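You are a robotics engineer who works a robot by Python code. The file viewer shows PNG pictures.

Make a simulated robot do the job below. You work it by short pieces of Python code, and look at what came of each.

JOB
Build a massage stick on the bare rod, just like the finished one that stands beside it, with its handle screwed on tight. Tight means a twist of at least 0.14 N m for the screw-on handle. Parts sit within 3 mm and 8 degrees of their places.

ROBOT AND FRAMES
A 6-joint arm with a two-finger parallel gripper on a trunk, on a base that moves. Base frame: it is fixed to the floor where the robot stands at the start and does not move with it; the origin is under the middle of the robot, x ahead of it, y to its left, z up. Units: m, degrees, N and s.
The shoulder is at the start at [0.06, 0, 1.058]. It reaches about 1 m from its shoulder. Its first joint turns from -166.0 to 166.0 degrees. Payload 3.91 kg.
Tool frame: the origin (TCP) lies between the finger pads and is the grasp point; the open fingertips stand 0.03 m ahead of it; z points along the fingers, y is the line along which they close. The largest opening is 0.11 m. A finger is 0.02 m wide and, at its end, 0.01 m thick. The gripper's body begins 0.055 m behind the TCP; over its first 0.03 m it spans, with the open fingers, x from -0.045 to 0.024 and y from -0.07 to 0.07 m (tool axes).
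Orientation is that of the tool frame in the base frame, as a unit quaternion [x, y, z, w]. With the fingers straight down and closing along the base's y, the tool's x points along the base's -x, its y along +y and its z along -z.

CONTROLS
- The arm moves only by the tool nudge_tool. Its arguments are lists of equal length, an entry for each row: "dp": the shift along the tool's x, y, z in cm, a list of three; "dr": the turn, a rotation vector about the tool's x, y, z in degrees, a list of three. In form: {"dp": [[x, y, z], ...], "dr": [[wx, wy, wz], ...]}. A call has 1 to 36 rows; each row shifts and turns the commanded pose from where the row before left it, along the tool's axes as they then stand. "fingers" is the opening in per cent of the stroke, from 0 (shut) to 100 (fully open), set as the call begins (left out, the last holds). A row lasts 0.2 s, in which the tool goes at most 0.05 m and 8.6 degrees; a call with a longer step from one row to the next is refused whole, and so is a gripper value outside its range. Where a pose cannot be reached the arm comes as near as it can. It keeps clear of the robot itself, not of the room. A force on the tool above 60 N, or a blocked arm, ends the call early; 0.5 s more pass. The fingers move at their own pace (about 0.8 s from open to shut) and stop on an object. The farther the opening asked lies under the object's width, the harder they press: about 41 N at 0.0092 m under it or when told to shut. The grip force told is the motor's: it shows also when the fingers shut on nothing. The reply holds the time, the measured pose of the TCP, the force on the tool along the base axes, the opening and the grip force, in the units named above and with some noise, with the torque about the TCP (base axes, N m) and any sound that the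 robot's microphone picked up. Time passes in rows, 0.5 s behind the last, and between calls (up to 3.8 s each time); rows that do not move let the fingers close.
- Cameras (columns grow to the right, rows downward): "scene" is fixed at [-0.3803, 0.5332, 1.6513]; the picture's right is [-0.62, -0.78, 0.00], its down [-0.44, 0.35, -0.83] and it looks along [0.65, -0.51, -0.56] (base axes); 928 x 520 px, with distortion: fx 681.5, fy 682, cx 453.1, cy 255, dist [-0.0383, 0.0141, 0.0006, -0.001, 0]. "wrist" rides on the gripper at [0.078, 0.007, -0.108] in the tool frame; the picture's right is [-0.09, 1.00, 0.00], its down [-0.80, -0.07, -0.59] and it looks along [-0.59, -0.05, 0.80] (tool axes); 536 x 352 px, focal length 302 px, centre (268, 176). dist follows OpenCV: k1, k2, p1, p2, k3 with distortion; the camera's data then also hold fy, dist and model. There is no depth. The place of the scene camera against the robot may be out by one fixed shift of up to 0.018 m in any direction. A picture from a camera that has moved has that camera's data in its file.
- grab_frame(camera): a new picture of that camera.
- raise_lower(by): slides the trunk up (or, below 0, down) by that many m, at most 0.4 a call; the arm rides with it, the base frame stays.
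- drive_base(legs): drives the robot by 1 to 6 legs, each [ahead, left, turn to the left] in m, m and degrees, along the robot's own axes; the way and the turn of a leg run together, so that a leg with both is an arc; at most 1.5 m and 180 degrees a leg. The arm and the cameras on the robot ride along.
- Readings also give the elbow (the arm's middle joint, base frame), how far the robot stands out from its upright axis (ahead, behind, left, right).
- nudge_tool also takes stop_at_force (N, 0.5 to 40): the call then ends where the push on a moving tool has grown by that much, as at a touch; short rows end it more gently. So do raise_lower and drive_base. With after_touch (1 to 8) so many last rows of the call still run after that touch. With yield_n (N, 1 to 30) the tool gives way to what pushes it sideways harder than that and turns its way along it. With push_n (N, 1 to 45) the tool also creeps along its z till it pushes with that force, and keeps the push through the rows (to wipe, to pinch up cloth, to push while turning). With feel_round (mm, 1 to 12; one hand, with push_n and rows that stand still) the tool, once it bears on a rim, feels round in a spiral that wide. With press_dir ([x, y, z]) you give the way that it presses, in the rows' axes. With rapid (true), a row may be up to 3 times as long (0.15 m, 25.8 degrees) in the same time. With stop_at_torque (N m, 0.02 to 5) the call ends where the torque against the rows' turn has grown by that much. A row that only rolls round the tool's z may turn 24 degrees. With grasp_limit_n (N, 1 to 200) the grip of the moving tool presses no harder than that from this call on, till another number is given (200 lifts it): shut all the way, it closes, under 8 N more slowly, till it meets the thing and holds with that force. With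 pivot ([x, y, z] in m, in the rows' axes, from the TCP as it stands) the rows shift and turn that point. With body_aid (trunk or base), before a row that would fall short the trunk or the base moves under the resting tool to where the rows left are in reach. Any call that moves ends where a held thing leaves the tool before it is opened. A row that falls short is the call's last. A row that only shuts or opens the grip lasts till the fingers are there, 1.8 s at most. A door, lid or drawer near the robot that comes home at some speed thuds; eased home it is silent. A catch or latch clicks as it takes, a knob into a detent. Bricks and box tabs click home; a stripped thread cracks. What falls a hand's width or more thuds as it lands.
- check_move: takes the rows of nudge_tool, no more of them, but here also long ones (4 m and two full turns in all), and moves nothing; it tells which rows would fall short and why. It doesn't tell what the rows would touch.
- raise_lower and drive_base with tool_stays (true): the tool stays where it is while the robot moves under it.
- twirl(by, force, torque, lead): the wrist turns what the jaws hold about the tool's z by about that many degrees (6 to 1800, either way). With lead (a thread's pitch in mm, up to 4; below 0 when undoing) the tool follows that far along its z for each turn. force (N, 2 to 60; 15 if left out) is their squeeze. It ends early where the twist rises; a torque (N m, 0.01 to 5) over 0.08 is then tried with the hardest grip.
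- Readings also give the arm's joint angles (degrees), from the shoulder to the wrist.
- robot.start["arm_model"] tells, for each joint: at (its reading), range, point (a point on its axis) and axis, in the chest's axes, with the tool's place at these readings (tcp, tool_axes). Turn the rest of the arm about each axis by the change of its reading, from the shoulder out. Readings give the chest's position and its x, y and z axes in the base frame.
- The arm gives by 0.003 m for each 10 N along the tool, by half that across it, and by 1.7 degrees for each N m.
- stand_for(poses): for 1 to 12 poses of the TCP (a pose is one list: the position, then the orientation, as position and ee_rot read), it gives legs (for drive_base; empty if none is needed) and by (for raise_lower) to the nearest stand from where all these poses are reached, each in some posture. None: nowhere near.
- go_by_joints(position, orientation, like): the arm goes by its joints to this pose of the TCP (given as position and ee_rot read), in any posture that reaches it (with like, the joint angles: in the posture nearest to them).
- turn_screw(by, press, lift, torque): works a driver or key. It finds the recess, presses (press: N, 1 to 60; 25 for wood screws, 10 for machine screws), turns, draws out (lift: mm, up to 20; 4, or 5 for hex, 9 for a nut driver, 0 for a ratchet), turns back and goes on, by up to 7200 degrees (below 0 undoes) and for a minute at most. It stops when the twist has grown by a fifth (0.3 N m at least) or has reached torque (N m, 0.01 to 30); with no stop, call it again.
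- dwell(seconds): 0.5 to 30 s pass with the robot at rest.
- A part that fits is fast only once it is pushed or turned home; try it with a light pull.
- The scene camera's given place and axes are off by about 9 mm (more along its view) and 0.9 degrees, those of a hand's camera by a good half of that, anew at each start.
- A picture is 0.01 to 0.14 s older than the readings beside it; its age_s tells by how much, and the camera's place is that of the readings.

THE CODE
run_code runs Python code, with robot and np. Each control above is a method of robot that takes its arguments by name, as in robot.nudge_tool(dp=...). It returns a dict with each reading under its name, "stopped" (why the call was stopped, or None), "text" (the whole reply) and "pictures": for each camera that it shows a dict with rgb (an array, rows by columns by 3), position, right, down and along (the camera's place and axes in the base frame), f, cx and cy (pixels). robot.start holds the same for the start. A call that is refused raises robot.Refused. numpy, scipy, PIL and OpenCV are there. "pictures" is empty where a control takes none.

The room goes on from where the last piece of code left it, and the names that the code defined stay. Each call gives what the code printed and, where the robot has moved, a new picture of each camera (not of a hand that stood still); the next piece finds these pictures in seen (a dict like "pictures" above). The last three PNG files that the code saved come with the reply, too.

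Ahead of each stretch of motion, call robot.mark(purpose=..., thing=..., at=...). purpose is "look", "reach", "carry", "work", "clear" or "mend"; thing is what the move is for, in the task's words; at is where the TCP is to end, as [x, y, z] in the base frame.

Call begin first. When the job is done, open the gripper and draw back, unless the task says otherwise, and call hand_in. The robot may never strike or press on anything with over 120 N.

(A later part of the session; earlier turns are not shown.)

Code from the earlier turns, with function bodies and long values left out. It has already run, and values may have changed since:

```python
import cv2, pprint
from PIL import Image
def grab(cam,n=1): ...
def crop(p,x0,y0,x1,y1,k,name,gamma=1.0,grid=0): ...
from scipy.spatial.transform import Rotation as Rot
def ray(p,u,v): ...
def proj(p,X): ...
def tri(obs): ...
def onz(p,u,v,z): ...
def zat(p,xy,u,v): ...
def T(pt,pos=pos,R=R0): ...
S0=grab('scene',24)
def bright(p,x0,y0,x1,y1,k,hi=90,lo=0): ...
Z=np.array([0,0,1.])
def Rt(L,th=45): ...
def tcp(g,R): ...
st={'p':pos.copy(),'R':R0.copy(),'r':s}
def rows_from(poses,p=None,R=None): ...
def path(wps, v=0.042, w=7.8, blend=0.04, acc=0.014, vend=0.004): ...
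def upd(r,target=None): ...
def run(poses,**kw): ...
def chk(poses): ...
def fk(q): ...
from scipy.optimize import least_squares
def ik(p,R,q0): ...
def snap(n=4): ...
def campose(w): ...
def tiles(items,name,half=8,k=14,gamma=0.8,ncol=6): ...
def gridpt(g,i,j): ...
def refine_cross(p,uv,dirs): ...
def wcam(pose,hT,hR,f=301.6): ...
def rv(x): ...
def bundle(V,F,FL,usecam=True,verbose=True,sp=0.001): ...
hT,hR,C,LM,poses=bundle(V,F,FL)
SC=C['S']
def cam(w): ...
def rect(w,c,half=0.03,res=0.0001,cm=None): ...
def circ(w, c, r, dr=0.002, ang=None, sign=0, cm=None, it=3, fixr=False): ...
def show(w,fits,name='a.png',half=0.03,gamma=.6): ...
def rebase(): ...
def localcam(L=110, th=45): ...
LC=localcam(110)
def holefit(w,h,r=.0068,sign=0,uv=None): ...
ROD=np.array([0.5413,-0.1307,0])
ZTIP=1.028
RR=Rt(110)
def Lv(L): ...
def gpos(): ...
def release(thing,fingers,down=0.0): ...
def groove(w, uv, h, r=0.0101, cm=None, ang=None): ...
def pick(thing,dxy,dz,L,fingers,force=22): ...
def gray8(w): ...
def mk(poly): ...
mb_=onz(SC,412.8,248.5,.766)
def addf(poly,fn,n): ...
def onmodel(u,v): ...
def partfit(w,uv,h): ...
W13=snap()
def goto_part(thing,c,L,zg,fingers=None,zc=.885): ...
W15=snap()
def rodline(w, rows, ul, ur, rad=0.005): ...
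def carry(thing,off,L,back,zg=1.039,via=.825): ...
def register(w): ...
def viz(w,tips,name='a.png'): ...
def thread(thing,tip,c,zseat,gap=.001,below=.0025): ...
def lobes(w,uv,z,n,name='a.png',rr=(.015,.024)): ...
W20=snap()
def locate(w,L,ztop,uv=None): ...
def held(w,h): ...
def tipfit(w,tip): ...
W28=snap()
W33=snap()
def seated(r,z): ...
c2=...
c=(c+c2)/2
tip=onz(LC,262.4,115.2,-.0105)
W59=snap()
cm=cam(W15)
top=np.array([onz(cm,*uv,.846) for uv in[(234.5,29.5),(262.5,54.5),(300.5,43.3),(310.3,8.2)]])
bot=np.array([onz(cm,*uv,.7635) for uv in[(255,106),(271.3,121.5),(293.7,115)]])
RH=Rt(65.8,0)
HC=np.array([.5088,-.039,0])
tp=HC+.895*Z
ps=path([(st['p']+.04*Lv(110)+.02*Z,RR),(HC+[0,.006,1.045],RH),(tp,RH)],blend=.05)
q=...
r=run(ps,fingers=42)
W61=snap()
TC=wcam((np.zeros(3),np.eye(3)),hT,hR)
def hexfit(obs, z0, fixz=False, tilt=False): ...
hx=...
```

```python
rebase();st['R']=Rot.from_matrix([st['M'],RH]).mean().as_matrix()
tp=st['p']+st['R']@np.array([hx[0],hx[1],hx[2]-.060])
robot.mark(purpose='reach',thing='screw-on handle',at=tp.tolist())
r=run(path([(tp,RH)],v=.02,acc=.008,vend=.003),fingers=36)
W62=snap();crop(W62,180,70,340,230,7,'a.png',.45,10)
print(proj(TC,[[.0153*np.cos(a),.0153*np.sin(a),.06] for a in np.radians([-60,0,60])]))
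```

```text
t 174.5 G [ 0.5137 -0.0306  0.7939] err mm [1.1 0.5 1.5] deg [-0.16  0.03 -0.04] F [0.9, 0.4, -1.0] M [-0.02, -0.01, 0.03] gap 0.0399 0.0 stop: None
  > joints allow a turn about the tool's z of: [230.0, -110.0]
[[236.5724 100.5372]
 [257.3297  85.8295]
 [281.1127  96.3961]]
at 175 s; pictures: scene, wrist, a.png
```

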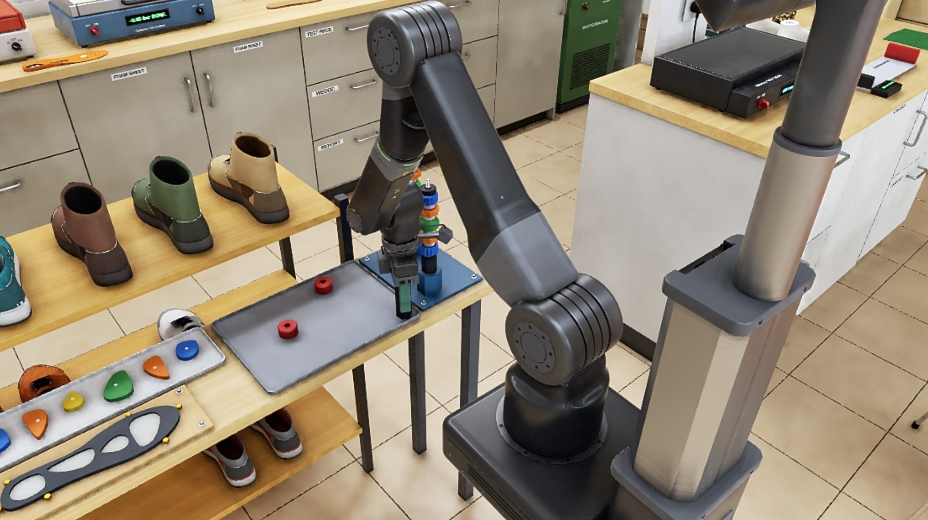

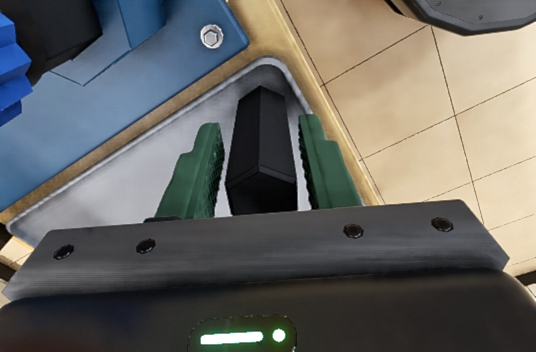

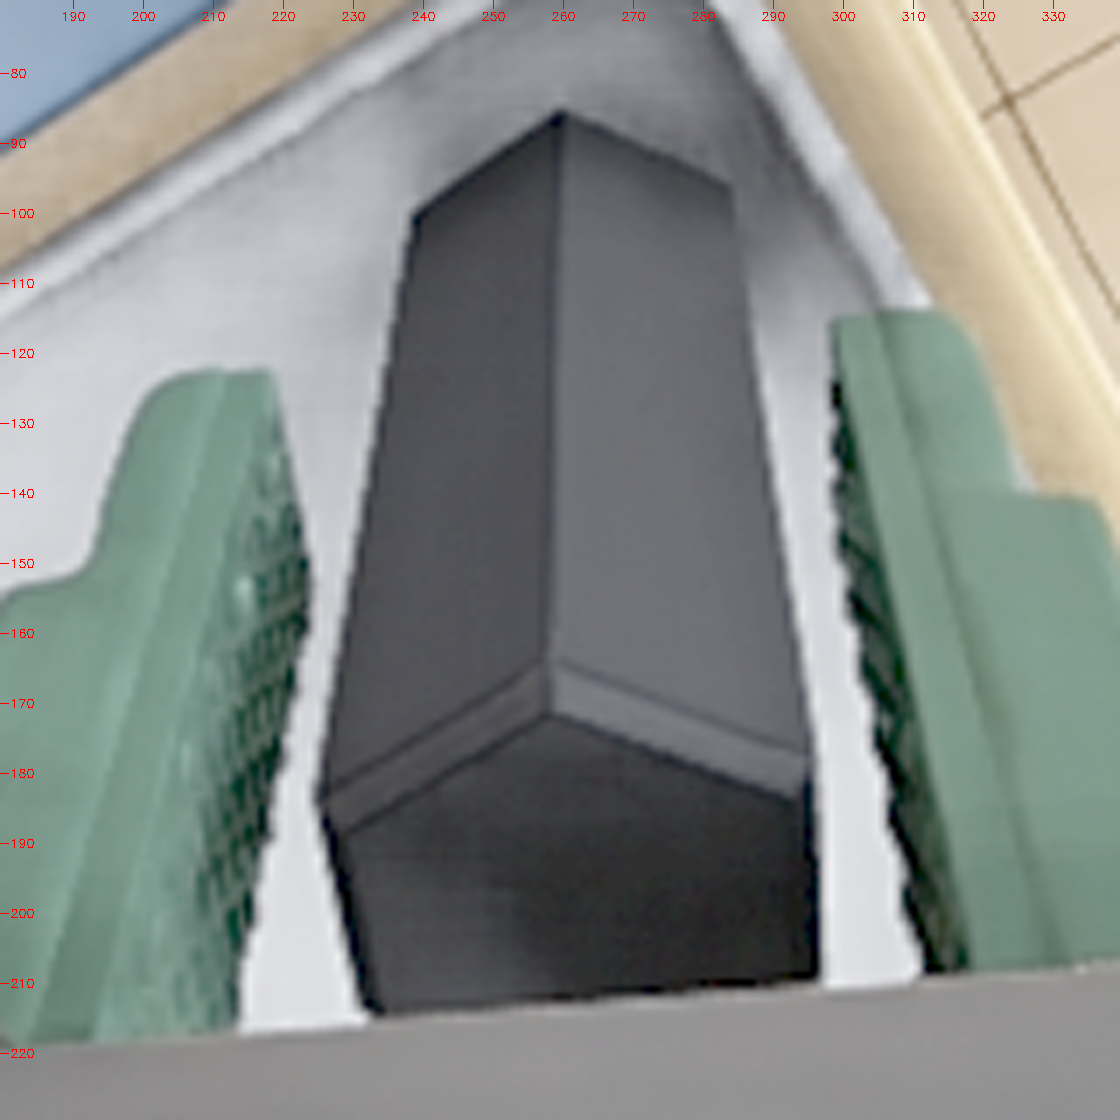

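```python
hx=hexfit([(-1,.0153,0,238.5,100.3),(0,.0153,0,260,85.3),(1,.0153,0,284.2,96.3),(-1,.0153,.083,225.2,183),(0,.0153,.083,258,163),(1,.0153,.083,295.3,177.3),(0,.0138,.0845,258,171)],.0605)
rebase()
d=st['R']@np.array([hx[0] if abs(hx[0])>.0006 else 0,0,0])
r=run([(st['p']+d,st['R'])],fingers=0,grasp_limit_n=25) if abs(hx[0])<.0012 else None
W63=snap();crop(W63,180,70,340,230,7,'a.png',.45,10)
```

```text
foot [-0.0007  0.0014  0.0625] yaw 0.1 tilt [ 0.455  -0.0537] res [ 0.8 -0.6 -0.1 -0.  -0.9 -0.6  0.1  0.5 -0.1  1.  -0.1  0.6  0.3 -1.3]
t 175.7 G [ 0.5123 -0.0313  0.7948] err mm [-1.7 -1.4  0.9] deg [ 0.1   0.06 -0.  ] F [-0.1, -0.9, 0.3] M [-0.01, -0.01, 0.03] gap 0.0275 22.0 stop: None
  > joints allow a turn about the tool's z of: [230.0, -110.0]
at 176 s; pictures: scene, wrist, a.png
```

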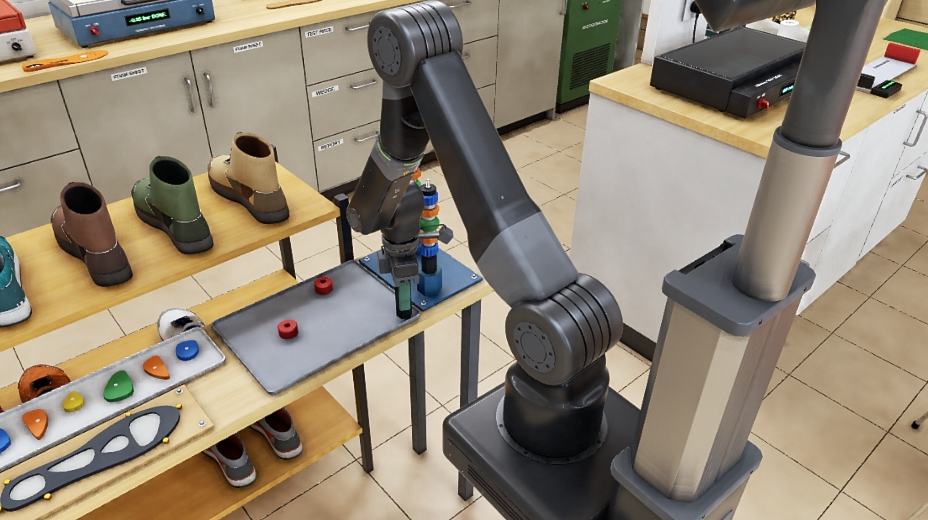

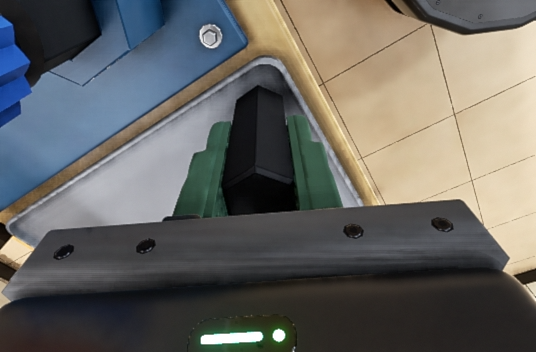

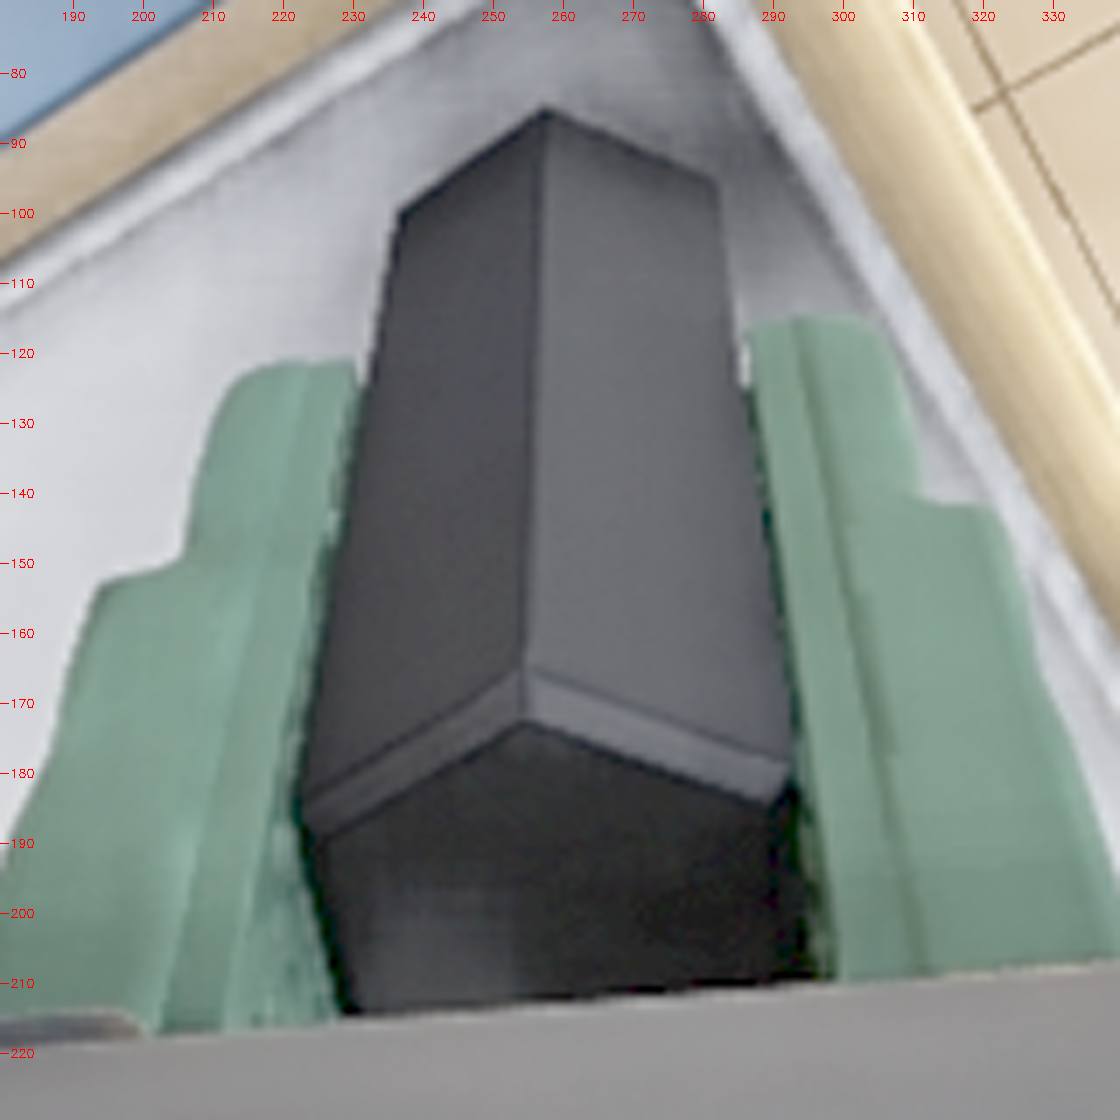

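```python
hx=hexfit([(-1,.0155,0,236.6,100),(0,.0155,0,257.6,84.8),(1,.0155,0,282,95.7),(-1,.0155,.083,222.5,184.5),(0,.0155,.083,254.7,164.5),(1,.0155,.083,292,179),(0,.014,.0845,254.7,172.3)],.0615)
rebase();st['R']=Rot.from_matrix([st['M'],RH]).mean().as_matrix()
RS=Rt(120,0);tp=ROD+.021*Lv(120)+(ZTIP+.0615+.011)*Z
robot.mark(purpose='carry',thing='screw-on handle',at=tp.tolist())
p=st['p']
r=run(path([(np.array([p[0],p[1],1.0]),RH),(np.array([.512,-.06,1.104]),Rt(103,0)),(tp,RS)],blend=.05))
W64=snap(6);S64=grab('scene',6);crop(W64,190,20,330,140,8,'a.png',.55,10);crop(S64,395,130,455,230,10,'b.png',.6,10)
```

```text
foot [-0.0008  0.0001  0.0627] yaw -0.1 tilt [-0.0478 -0.0444] res [ 0.4 -0.2  0.1  0.3 -0.6 -0.1 -0.5  0.5 -0.1  0.8  0.4  0.2  0.3 -1.3]
t 179.1 G [ 0.5279 -0.1014  1.0669] err mm [ 2.   2.5 -3.6] deg [-0.11 -0.2  -0.16] F [-0.1, 0.0, -0.5] M [0.01, -0.04, 0.02] gap 0.0275 22.5 stop: None
  > joints allow a turn about the tool's z of: [290.0, -40.0]
at 179 s; pictures: scene, wrist, a.png, b.png
```

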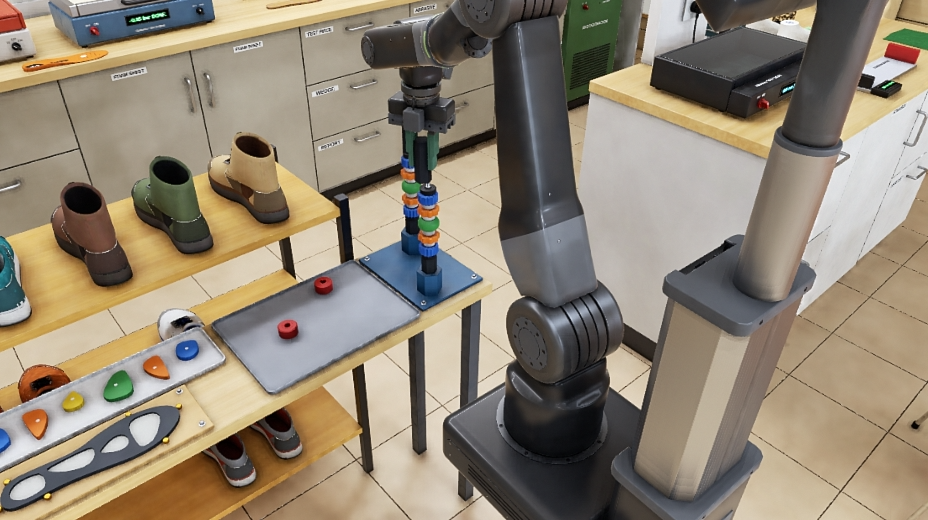

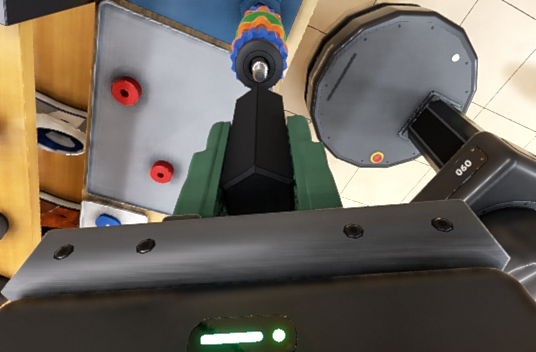

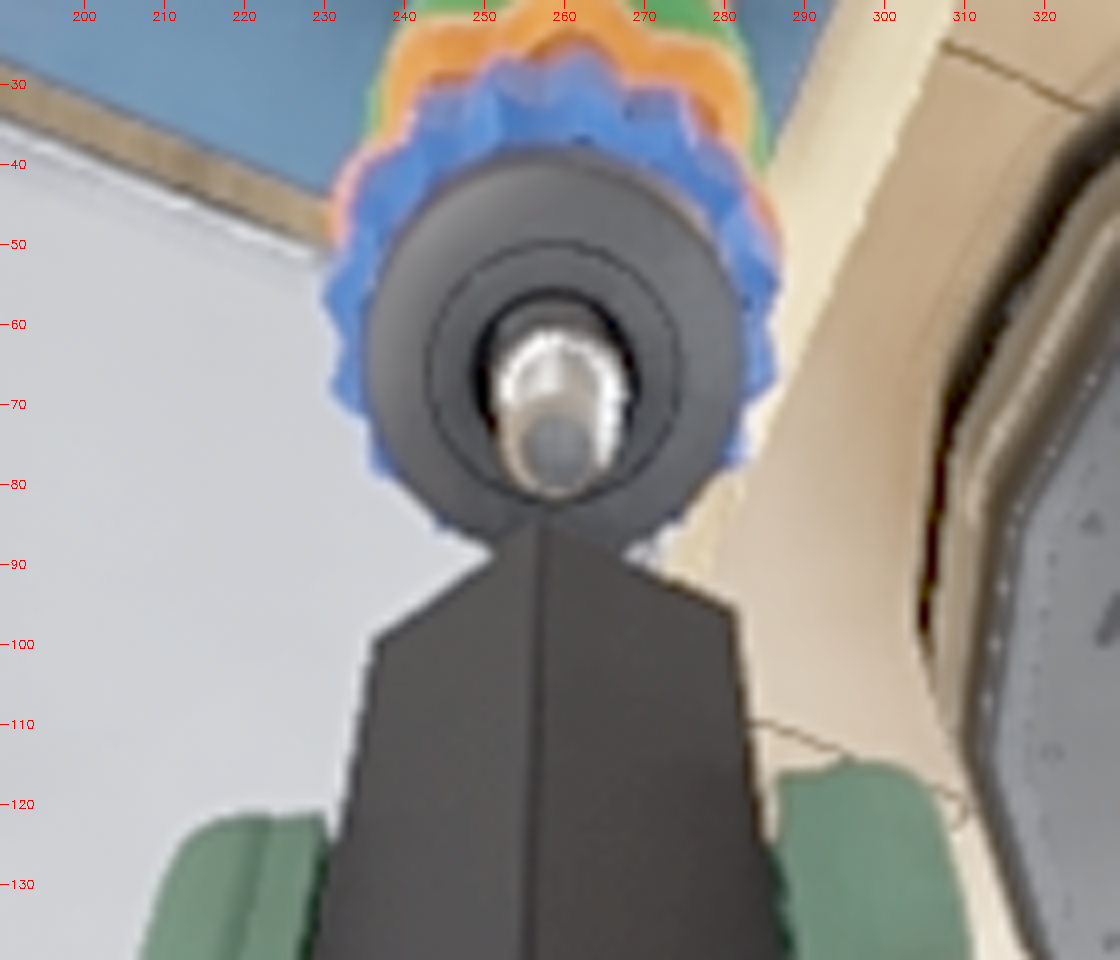

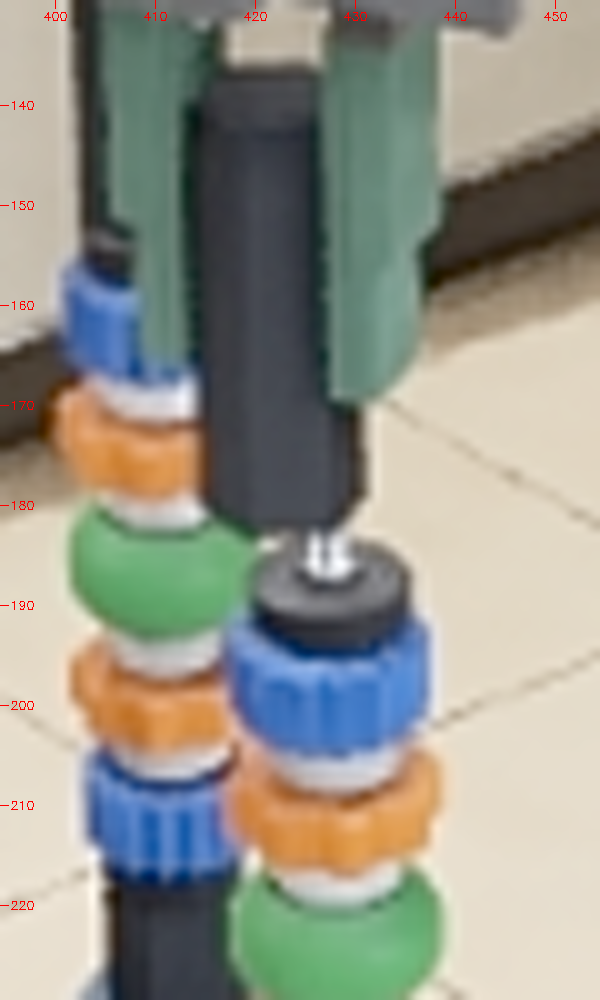

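```python
g=groove(W64,(258.7,66),.087,cm=TC,ang=range(-130,131,5));rc=TC['position']+(g[0]-TC['position'])*.01012/g[1];print(g,'ring top in tool',rc)
for z in(.067,.069,.071):print(onz(TC,258.8,75.7,z))
print('tip by reading',st['M'].T@(ROD+ZTIP*Z-st['m']))
# pitch, from W33 (G at 0.923)
t33=onz(LC,223,25.5,1.028-.923);print(t33)
d=(LC['position']-t33)*[1,1,0];d/=np.linalg.norm(d);a0=np.arctan2(d[1],d[0])
zs=np.arange(0,-.022,-.00005);an=a0+np.radians(np.linspace(-70,70,200))
X=np.array([[t33+[.004*np.cos(a),.004*np.sin(a),z] for a in an] for z in zs]);uv=proj(LC,X.reshape(-1,3)).reshape(len(zs),200,2).astype(np.float32)
a=cv2.remap(W33['mean'].astype(np.float32),uv[...,0],uv[...,1],cv2.INTER_CUBIC).clip(0,255).astype(np.uint8)
for k in range(0,len(zs),20): cv2.line(a,(0,k),(6,k),(255,0,0))
Image.fromarray(cv2.resize(a,None,fx=2,fy=2)).save('a.png');crop(W28,190,0,270,80,10,'b.png',1.3,10)
```

```text
(array([0.0182, 0.0008, 0.087 ]), np.float64(0.009963940116898197), 5.833449774801658e-05, 53) ring top in tool [0.0173 0.0007 0.0901]
[0.0188 0.0012 0.067 ]
[0.0181 0.0011 0.069 ]
[0.0175 0.001  0.071 ]
tip by reading [0.0219 0.0031 0.069 ]
[ 0.0004 -0.0011  0.105 ]
at 179 s; pictures: a.png, b.png
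```

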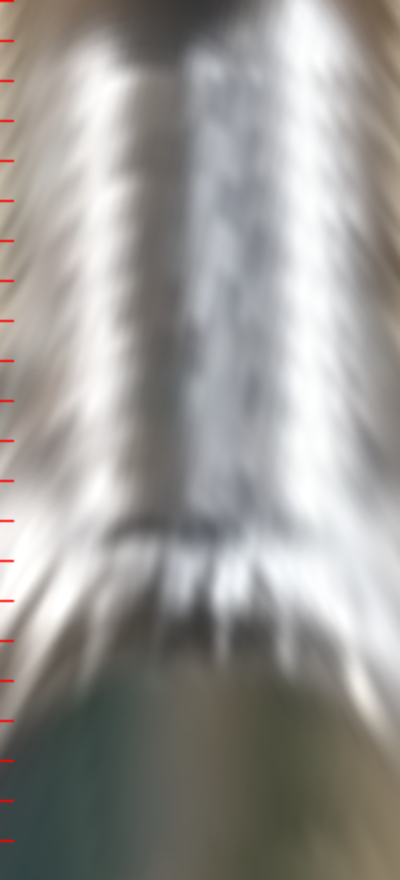

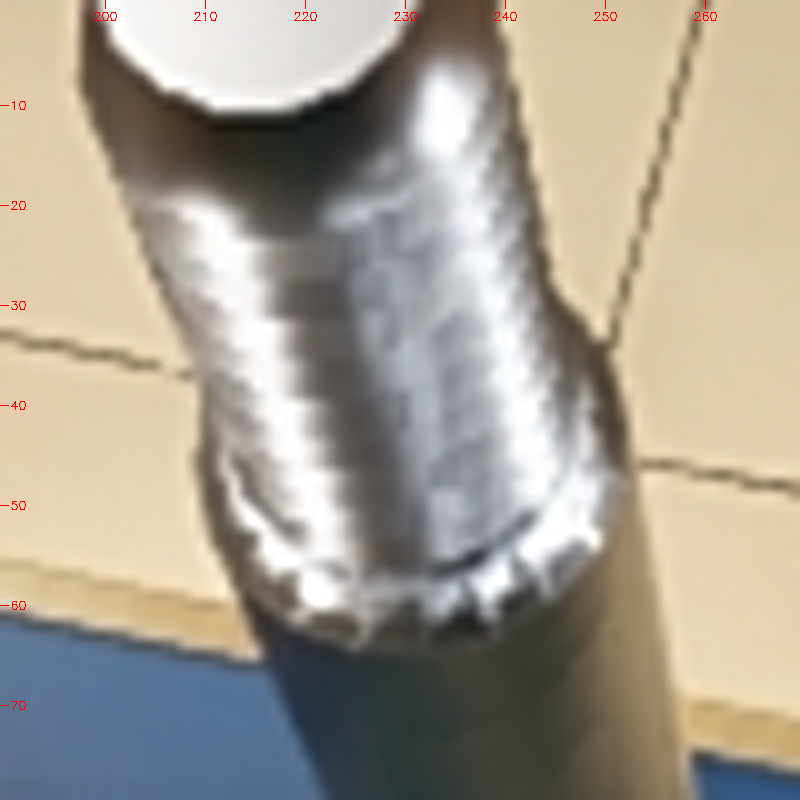

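```python
rebase();st['R']=Rot.from_matrix([st['M'],RS]).mean().as_matrix();z0=st['p'][2]
d=st['R']@np.array([.0183,.0009,0]);d[2]=0;p0=st['p']+d
robot.mark(purpose='carry',thing='screw-on handle',at=(p0-.014*Z).tolist())
ps=[(st['p']+d*f-Z*.002*f,RS) for f in(.25,.5,.75,1)]+[(p0-Z*z,RS) for z in np.r_[.004,np.arange(.0055,.0265,.0012)]]
r=run(ps,stop_at_force=3)
print('descended',z0-st['m'][2],r['text'][-200:])
W65=snap(6);S65=grab('scene',6);crop(W65,190,20,330,140,7,'a.png',.55,10);crop(S65,395,130,455,230,10,'b.png',.6,10)
```

```text
t 183.3 G [ 0.5349 -0.1186  1.0528] err mm [0. 0. 0.] deg [0. 0. 0.] F [-0.7, -0.3, -0.2] M [0.0, 0.0, 0.01] gap 0.0275 22.2 stop: stopped in row 19: the force on the tool changed by as much as was asked; the commanded pose now lies on the row's line, as far along as the tool got
  > joints allow a turn about the tool's z of: [300.0, -40.0]
  > stopped in row 19: the force on the tool changed by as much as was asked; the commanded pose now lies on the row's line, as far along as the tool got
descended 0.014100000000000001 0011], [0.0, 1.0, 0.0003], [0.0011, -0.0003, 1.0]]
stopped in row 19: the force on the tool changed by as much as was asked; the commanded pose now lies on the row's line, as far along as the tool got
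at 183 s; pictures: scene, wrist, a.png, b.png
```

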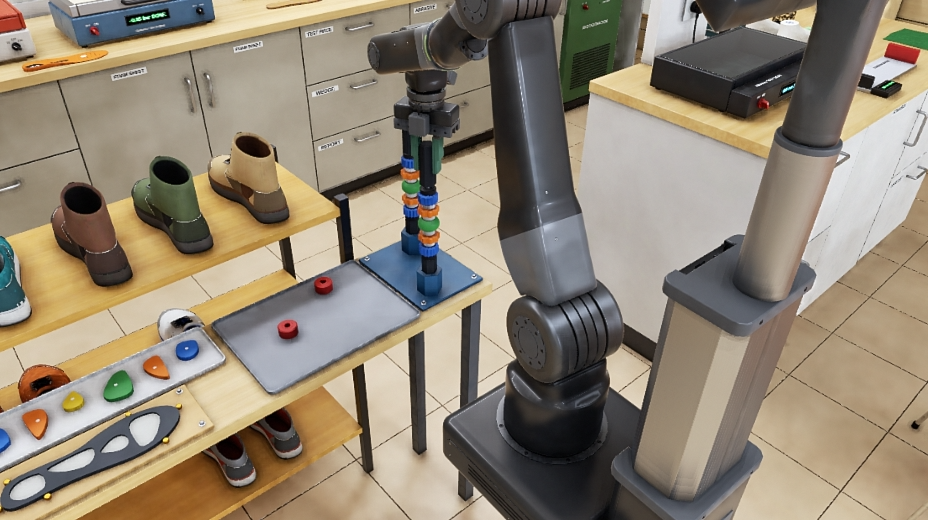

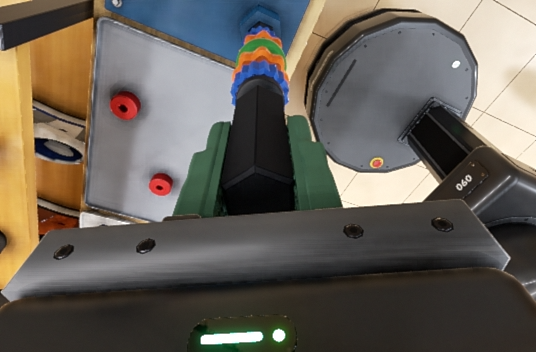

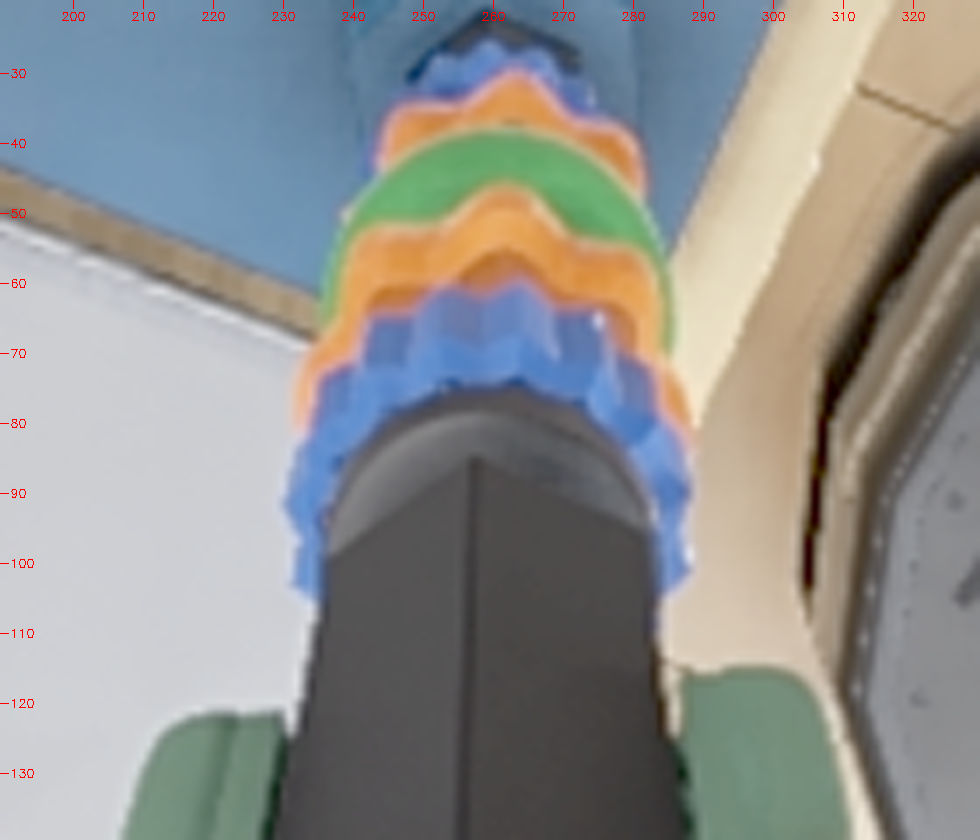

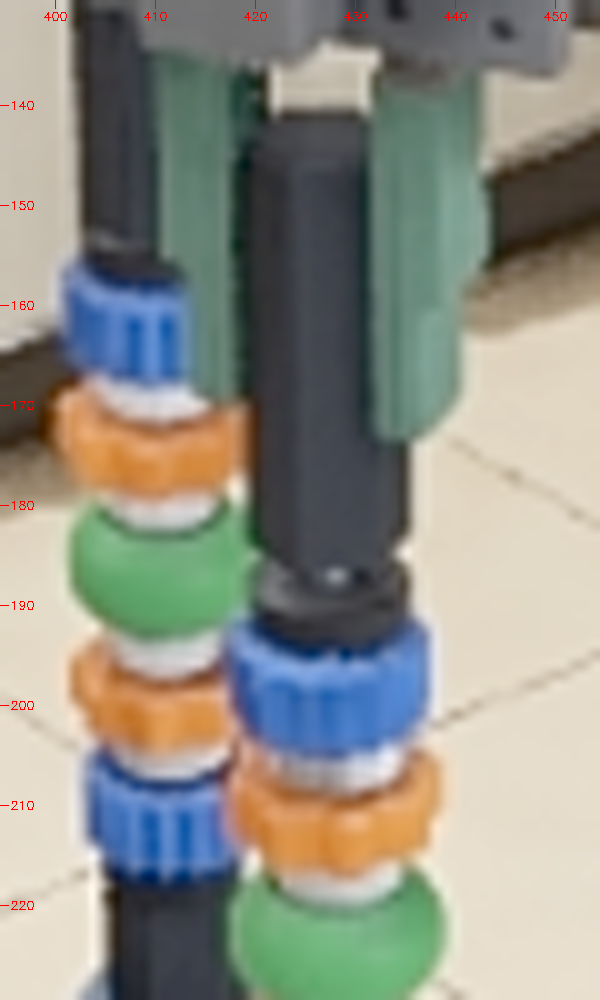

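```python
robot.mark(purpose='work',thing='screw-on handle',at=(st['m']-.001*Z).tolist())
a=[8,16]+[22]*11+[12,6]
r=upd(robot.nudge_tool(dp=[[0,0,0]]*len(a),dr=[[0,0,x] for x in a],push_n=4,stop_at_torque=.12))
print(r['position'],r['joint angles'])
W66=snap(6);S66=grab('scene',6);crop(W66,190,20,330,140,7,'a.png',.55,10);crop(S66,395,130,455,230,10,'b.png',.6,10)
```

```text
t 187.0 G [ 0.5296 -0.1317  1.0513] err mm [0. 0. 0.] deg [0. 0. 0.] F [-0.5, -0.3, 5.1] M [-0.21, 0.17, 0.01] gap 0.0275 22.1 stop: None
  > joints allow a turn about the tool's z of: [10.0, -320.0]
[0.5393, -0.1288, 1.0813] [7.4, 29.8, 0.0, 80.1, -0.2, 70.2, 156.9]
at 187 s; pictures: scene, wrist, a.png, b.png
```

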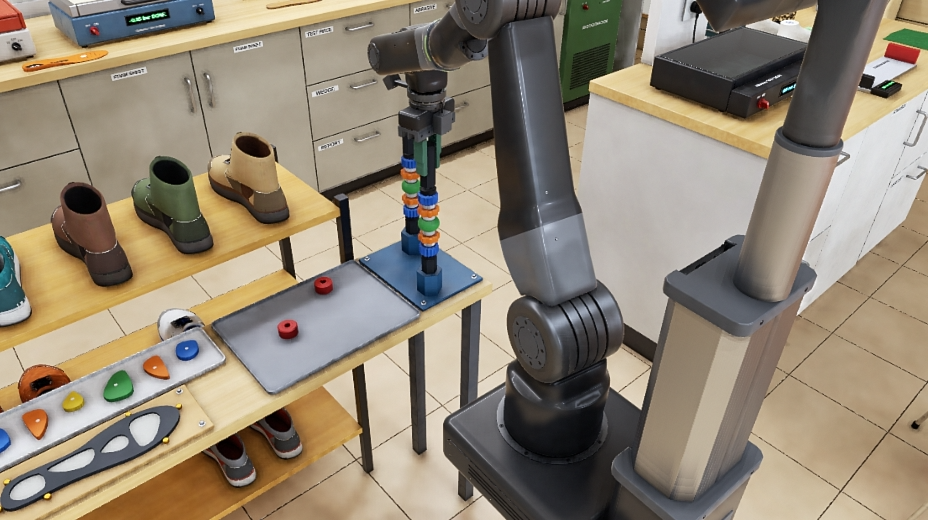

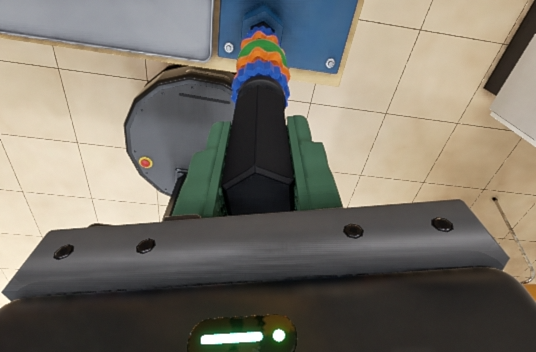

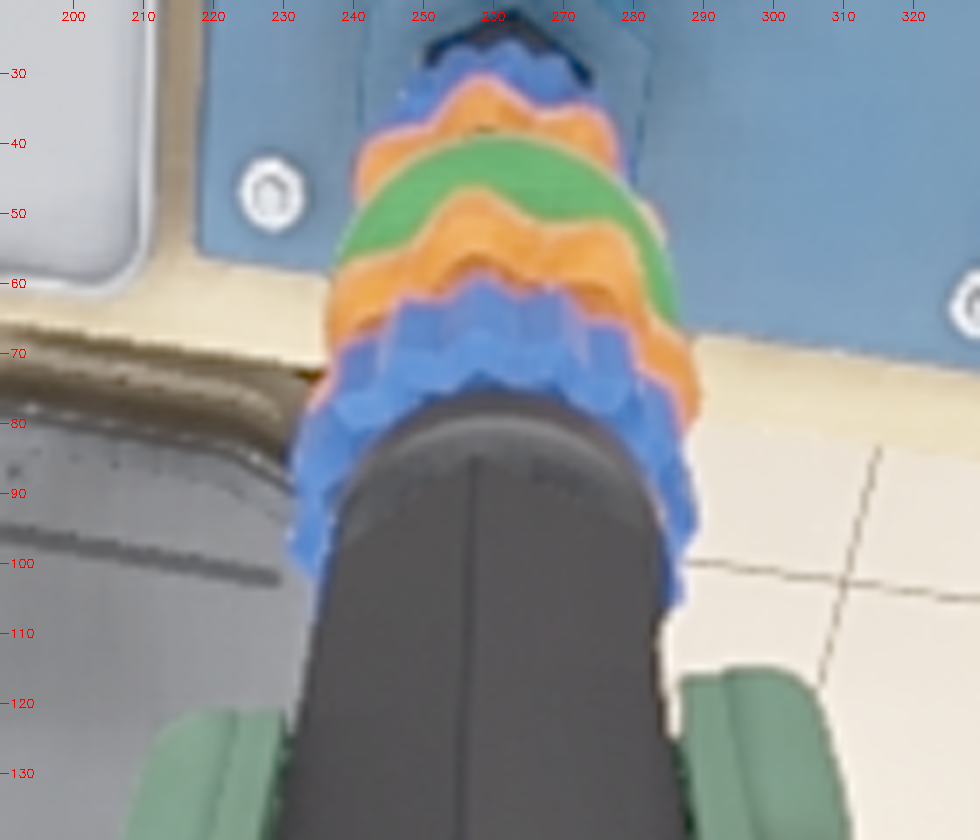

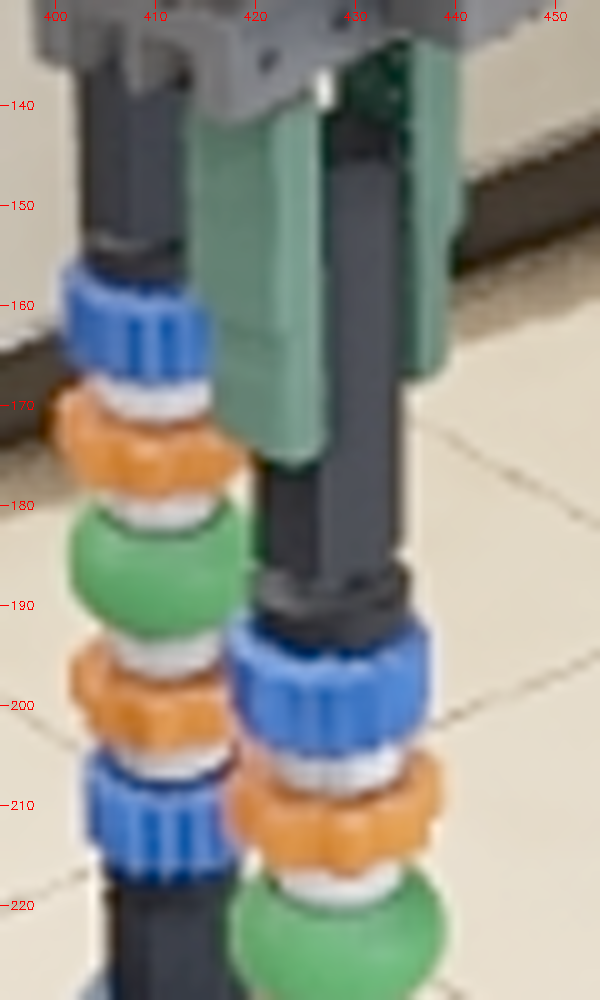

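```python
robot.mark(purpose='work',thing='screw-on handle',at=(st['m']-.004*Z).tolist())
r=upd(robot.twirl(by=1080,force=15,torque=.2,lead=1.25))
print(r['position'],r['joint angles'])
W67=snap(6);S67=grab('scene',6);crop(W67,190,40,330,220,5,'a.png',.55,10);crop(S67,395,130,455,230,10,'b.png',.6,10)
```

```text
t 255.3 G [ 0.5322 -0.1346  1.051 ] err mm [0. 0. 0.] deg [0. 0. 0.] F [0.3, -0.7, -0.2] M [0.01, -0.01, 0.01] gap 0.0427 0.0 stop: None
  > mean force: [-0.08, 0.07, -0.25]
  > fingers rolled: 1070.0
  > strokes: 7
[0.5412, -0.1304, 1.081] [7.6, 29.9, 0.0, 80.1, 0.2, 69.9, 147.1]
at 255 s; pictures: scene, wrist, a.png, b.png
```

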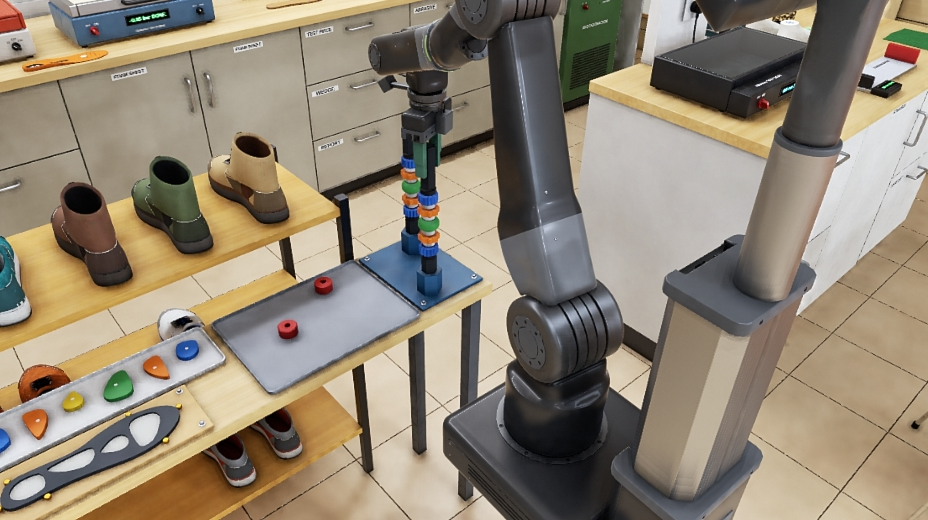

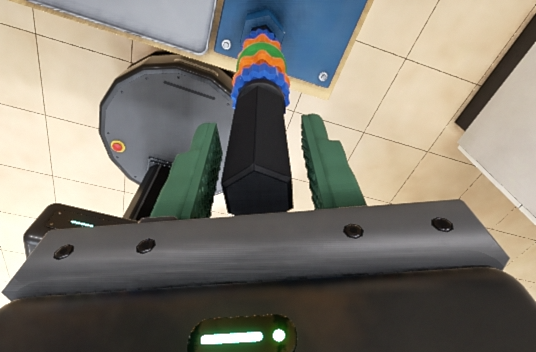

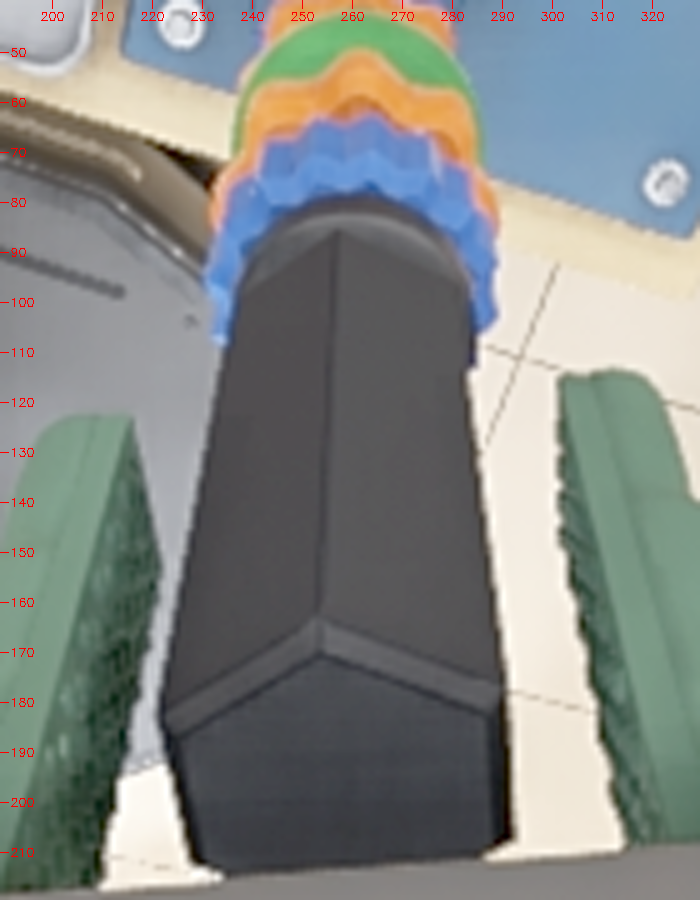

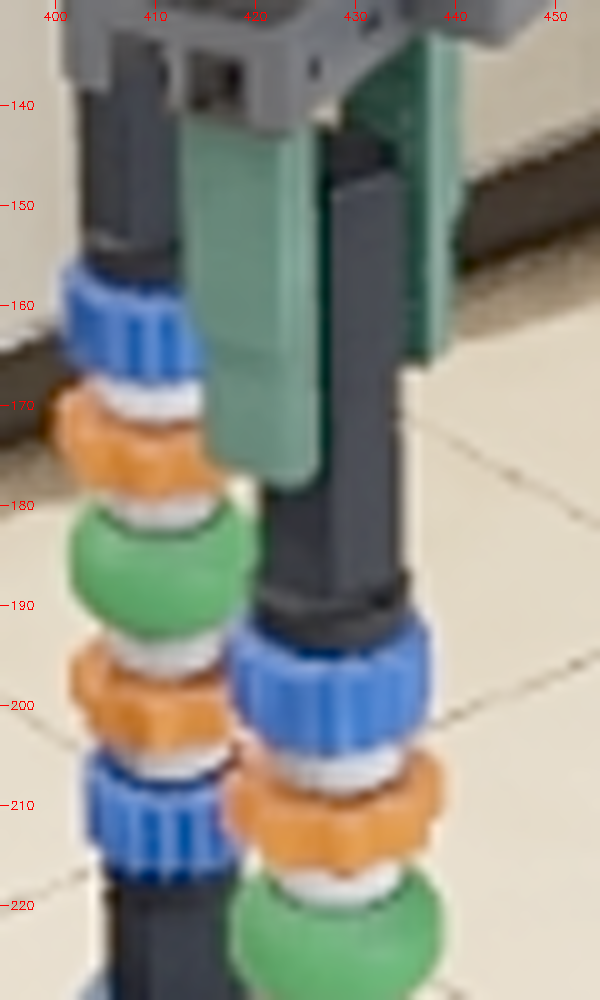

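```python
robot.mark(purpose='work',thing='screw-on handle',at=(st['m']-.004*Z).tolist())
r=upd(robot.twirl(by=1800,force=15,torque=.2,lead=1.25))
print(r['position'],r['joint angles'])
W68=snap(6);S68=grab('scene',6);crop(W68,190,40,330,220,5,'a.png',.55,10);crop(S68,395,130,455,230,10,'b.png',.6,10)
```

```text
t 278.4 G [ 0.5517 -0.1298  1.0493] err mm [0. 0. 0.] deg [0. 0. 0.] F [-0.1, -0.9, 0.8] M [-0.05, -0.01, 0.03] gap 0.0432 0.0 stop: the twist at the wrist rose to the torque asked for
  > mean force: [0.06, 0.03, -0.22]
  > fingers rolled: 87.0
  > strokes: 3
  > stopped: the twist at the wrist rose to the torque asked for
[0.5417, -0.1283, 1.0793] [7.4, 29.9, 0.0, 80.2, -0.1, 69.8, 0.7]
at 278 s; pictures: scene, wrist, a.png, b.png
```

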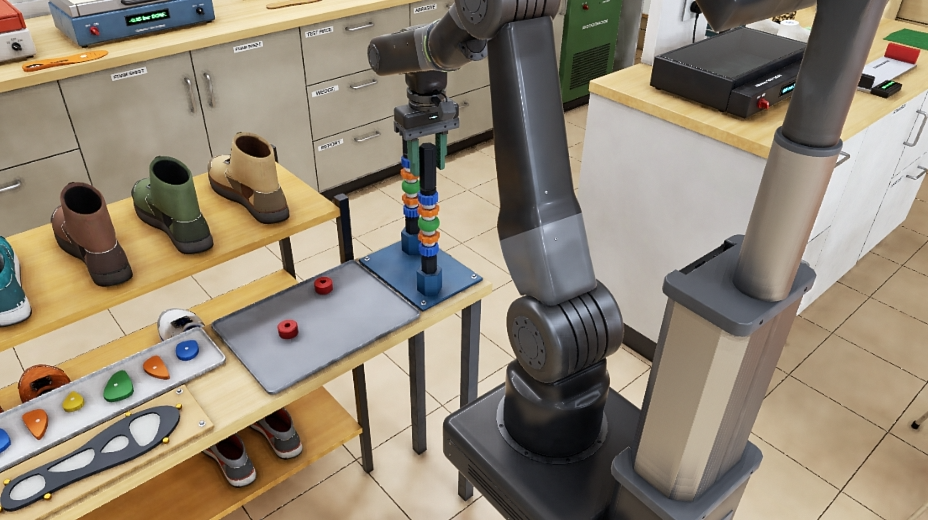

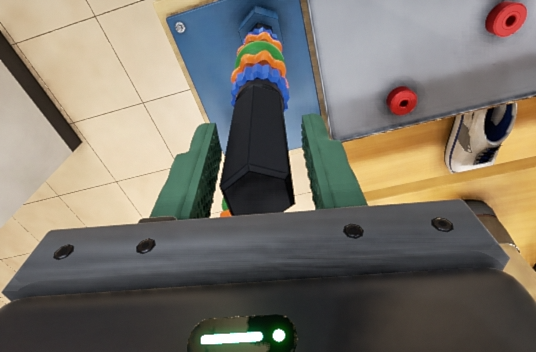

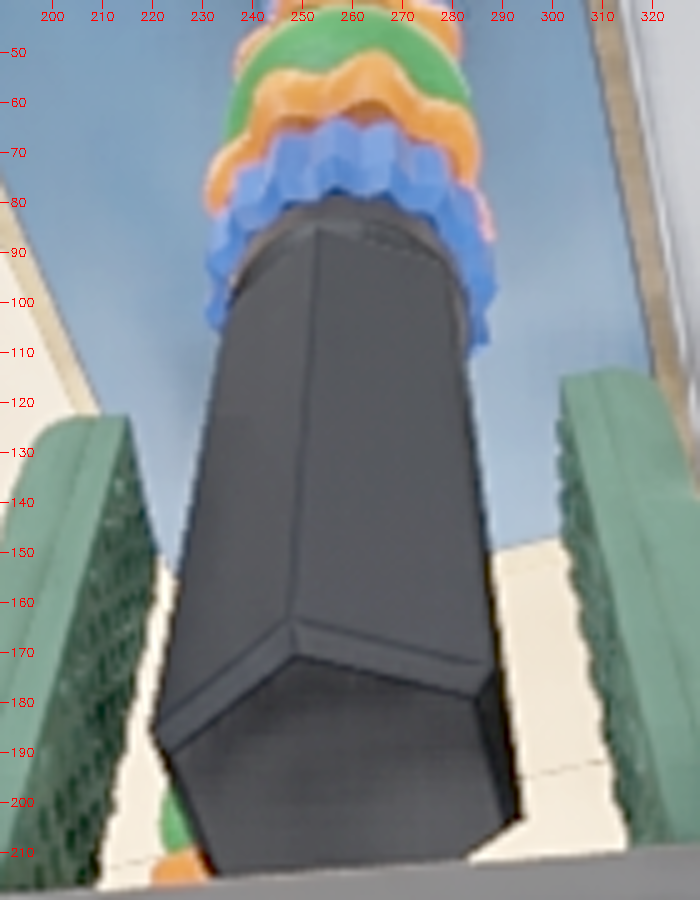

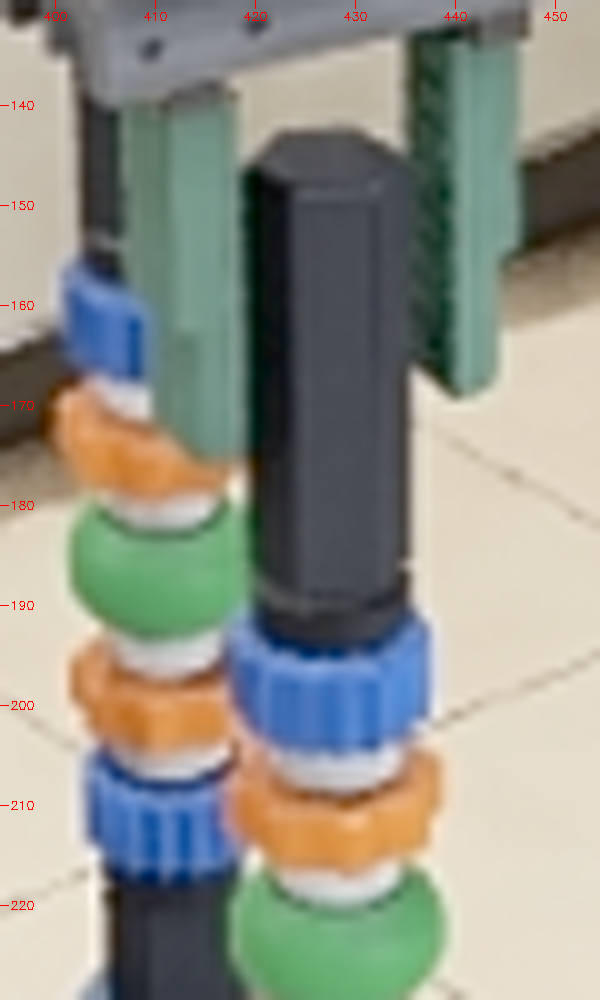

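```python
S68=grab('scene',16)
print(r['text'])
# model axis from the wrist and scene views
mt=tri([(SC,409,113.2),(SC,409,113.2)]) if False else None
hexc=[onz(cam(W13),*uv,.8185) for uv in[(123,71),(147,54)]]
for n,ax,pts in[('model',mb_,[('top',409,113.2),('hbot front',410,153.8),('ring bot front',410.3,158),('blue bot front',410.3,167.6),('green bot',411,193),('low blue bot',411.5,217.8)]),('ours',ROD,[('top',427.2,145.4),('hbot front',427.3,189.9),('ring bot front',427.3,194.4),('blue bot front',427.5,204.8)])]:
    for l,u,v in pts: print(n,l,zat(SC,ax,u,v))
Image.fromarray(np.hstack([bright(S0,395,140,425,175,18,hi=110),bright(S68,412,175,442,210,18,hi=110)])).save('a.png')
Image.fromarray(np.hstack([bright(S0,395,100,425,135,18,hi=130),bright(S68,412,132,442,167,18,hi=130)])).save('b.png')
ims=[]
for w in(W66,W67,W68): ims.append(bright(w,225,60,295,120,8,hi=90))
Image.fromarray(np.hstack(ims)).save('c.png')
```

```text
time_s: 278.4
position: [0.5417, -0.1283, 1.0793]
ee_rot: [0.071, 0.997, -0.001, 0.001]
ft_force: [-0.1, -0.9, 0.8]
mean force: [0.06, 0.03, -0.22]
moment: [-0.05, -0.01, 0.03]
finger_gap: 0.0432
grip_force: 0.0
joint angles: [7.4, 29.9, 0.0, 80.2, -0.1, 69.8, 0.7]
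elbow: [0.2292, -0.0237, 1.4542]
trunk travel left (down, up): [-0.473, 0.067]
robot x, y, heading: [0.0021, -0.001, -0.3]
stands out: [0.593, 0.28, 0.28, 0.28]
chest position: [0.0013, -0.0016, 1.0586]
chest axes: [[1.0, 0.0, -0.0011], [0.0, 1.0, 0.0003], [0.0011, -0.0003, 1.0]]
fingers rolled: 87.0
strokes: 3
stopped: the twist at the wrist rose to the torque asked for
model top [ 0.6832 -0.1906  1.0973]
model hbot front [ 0.6835 -0.1902  1.0064]
model ring bot front [ 0.6833 -0.1905  0.9967]
model blue bot front [ 0.6836 -0.1899  0.974 ]
model green bot [ 0.6837 -0.1898  0.9122]
model low blue bot [ 0.6841 -0.1893  0.8488]
ours top [ 0.5413 -0.1307  1.0979]
ours hbot front [ 0.5419 -0.1298  1.0041]
ours ring bot front [ 0.542  -0.1297  0.9942]
ours blue bot front [ 0.542  -0.1298  0.971 ]
at 278 s; pictures: a.png, b.png, c.png
```

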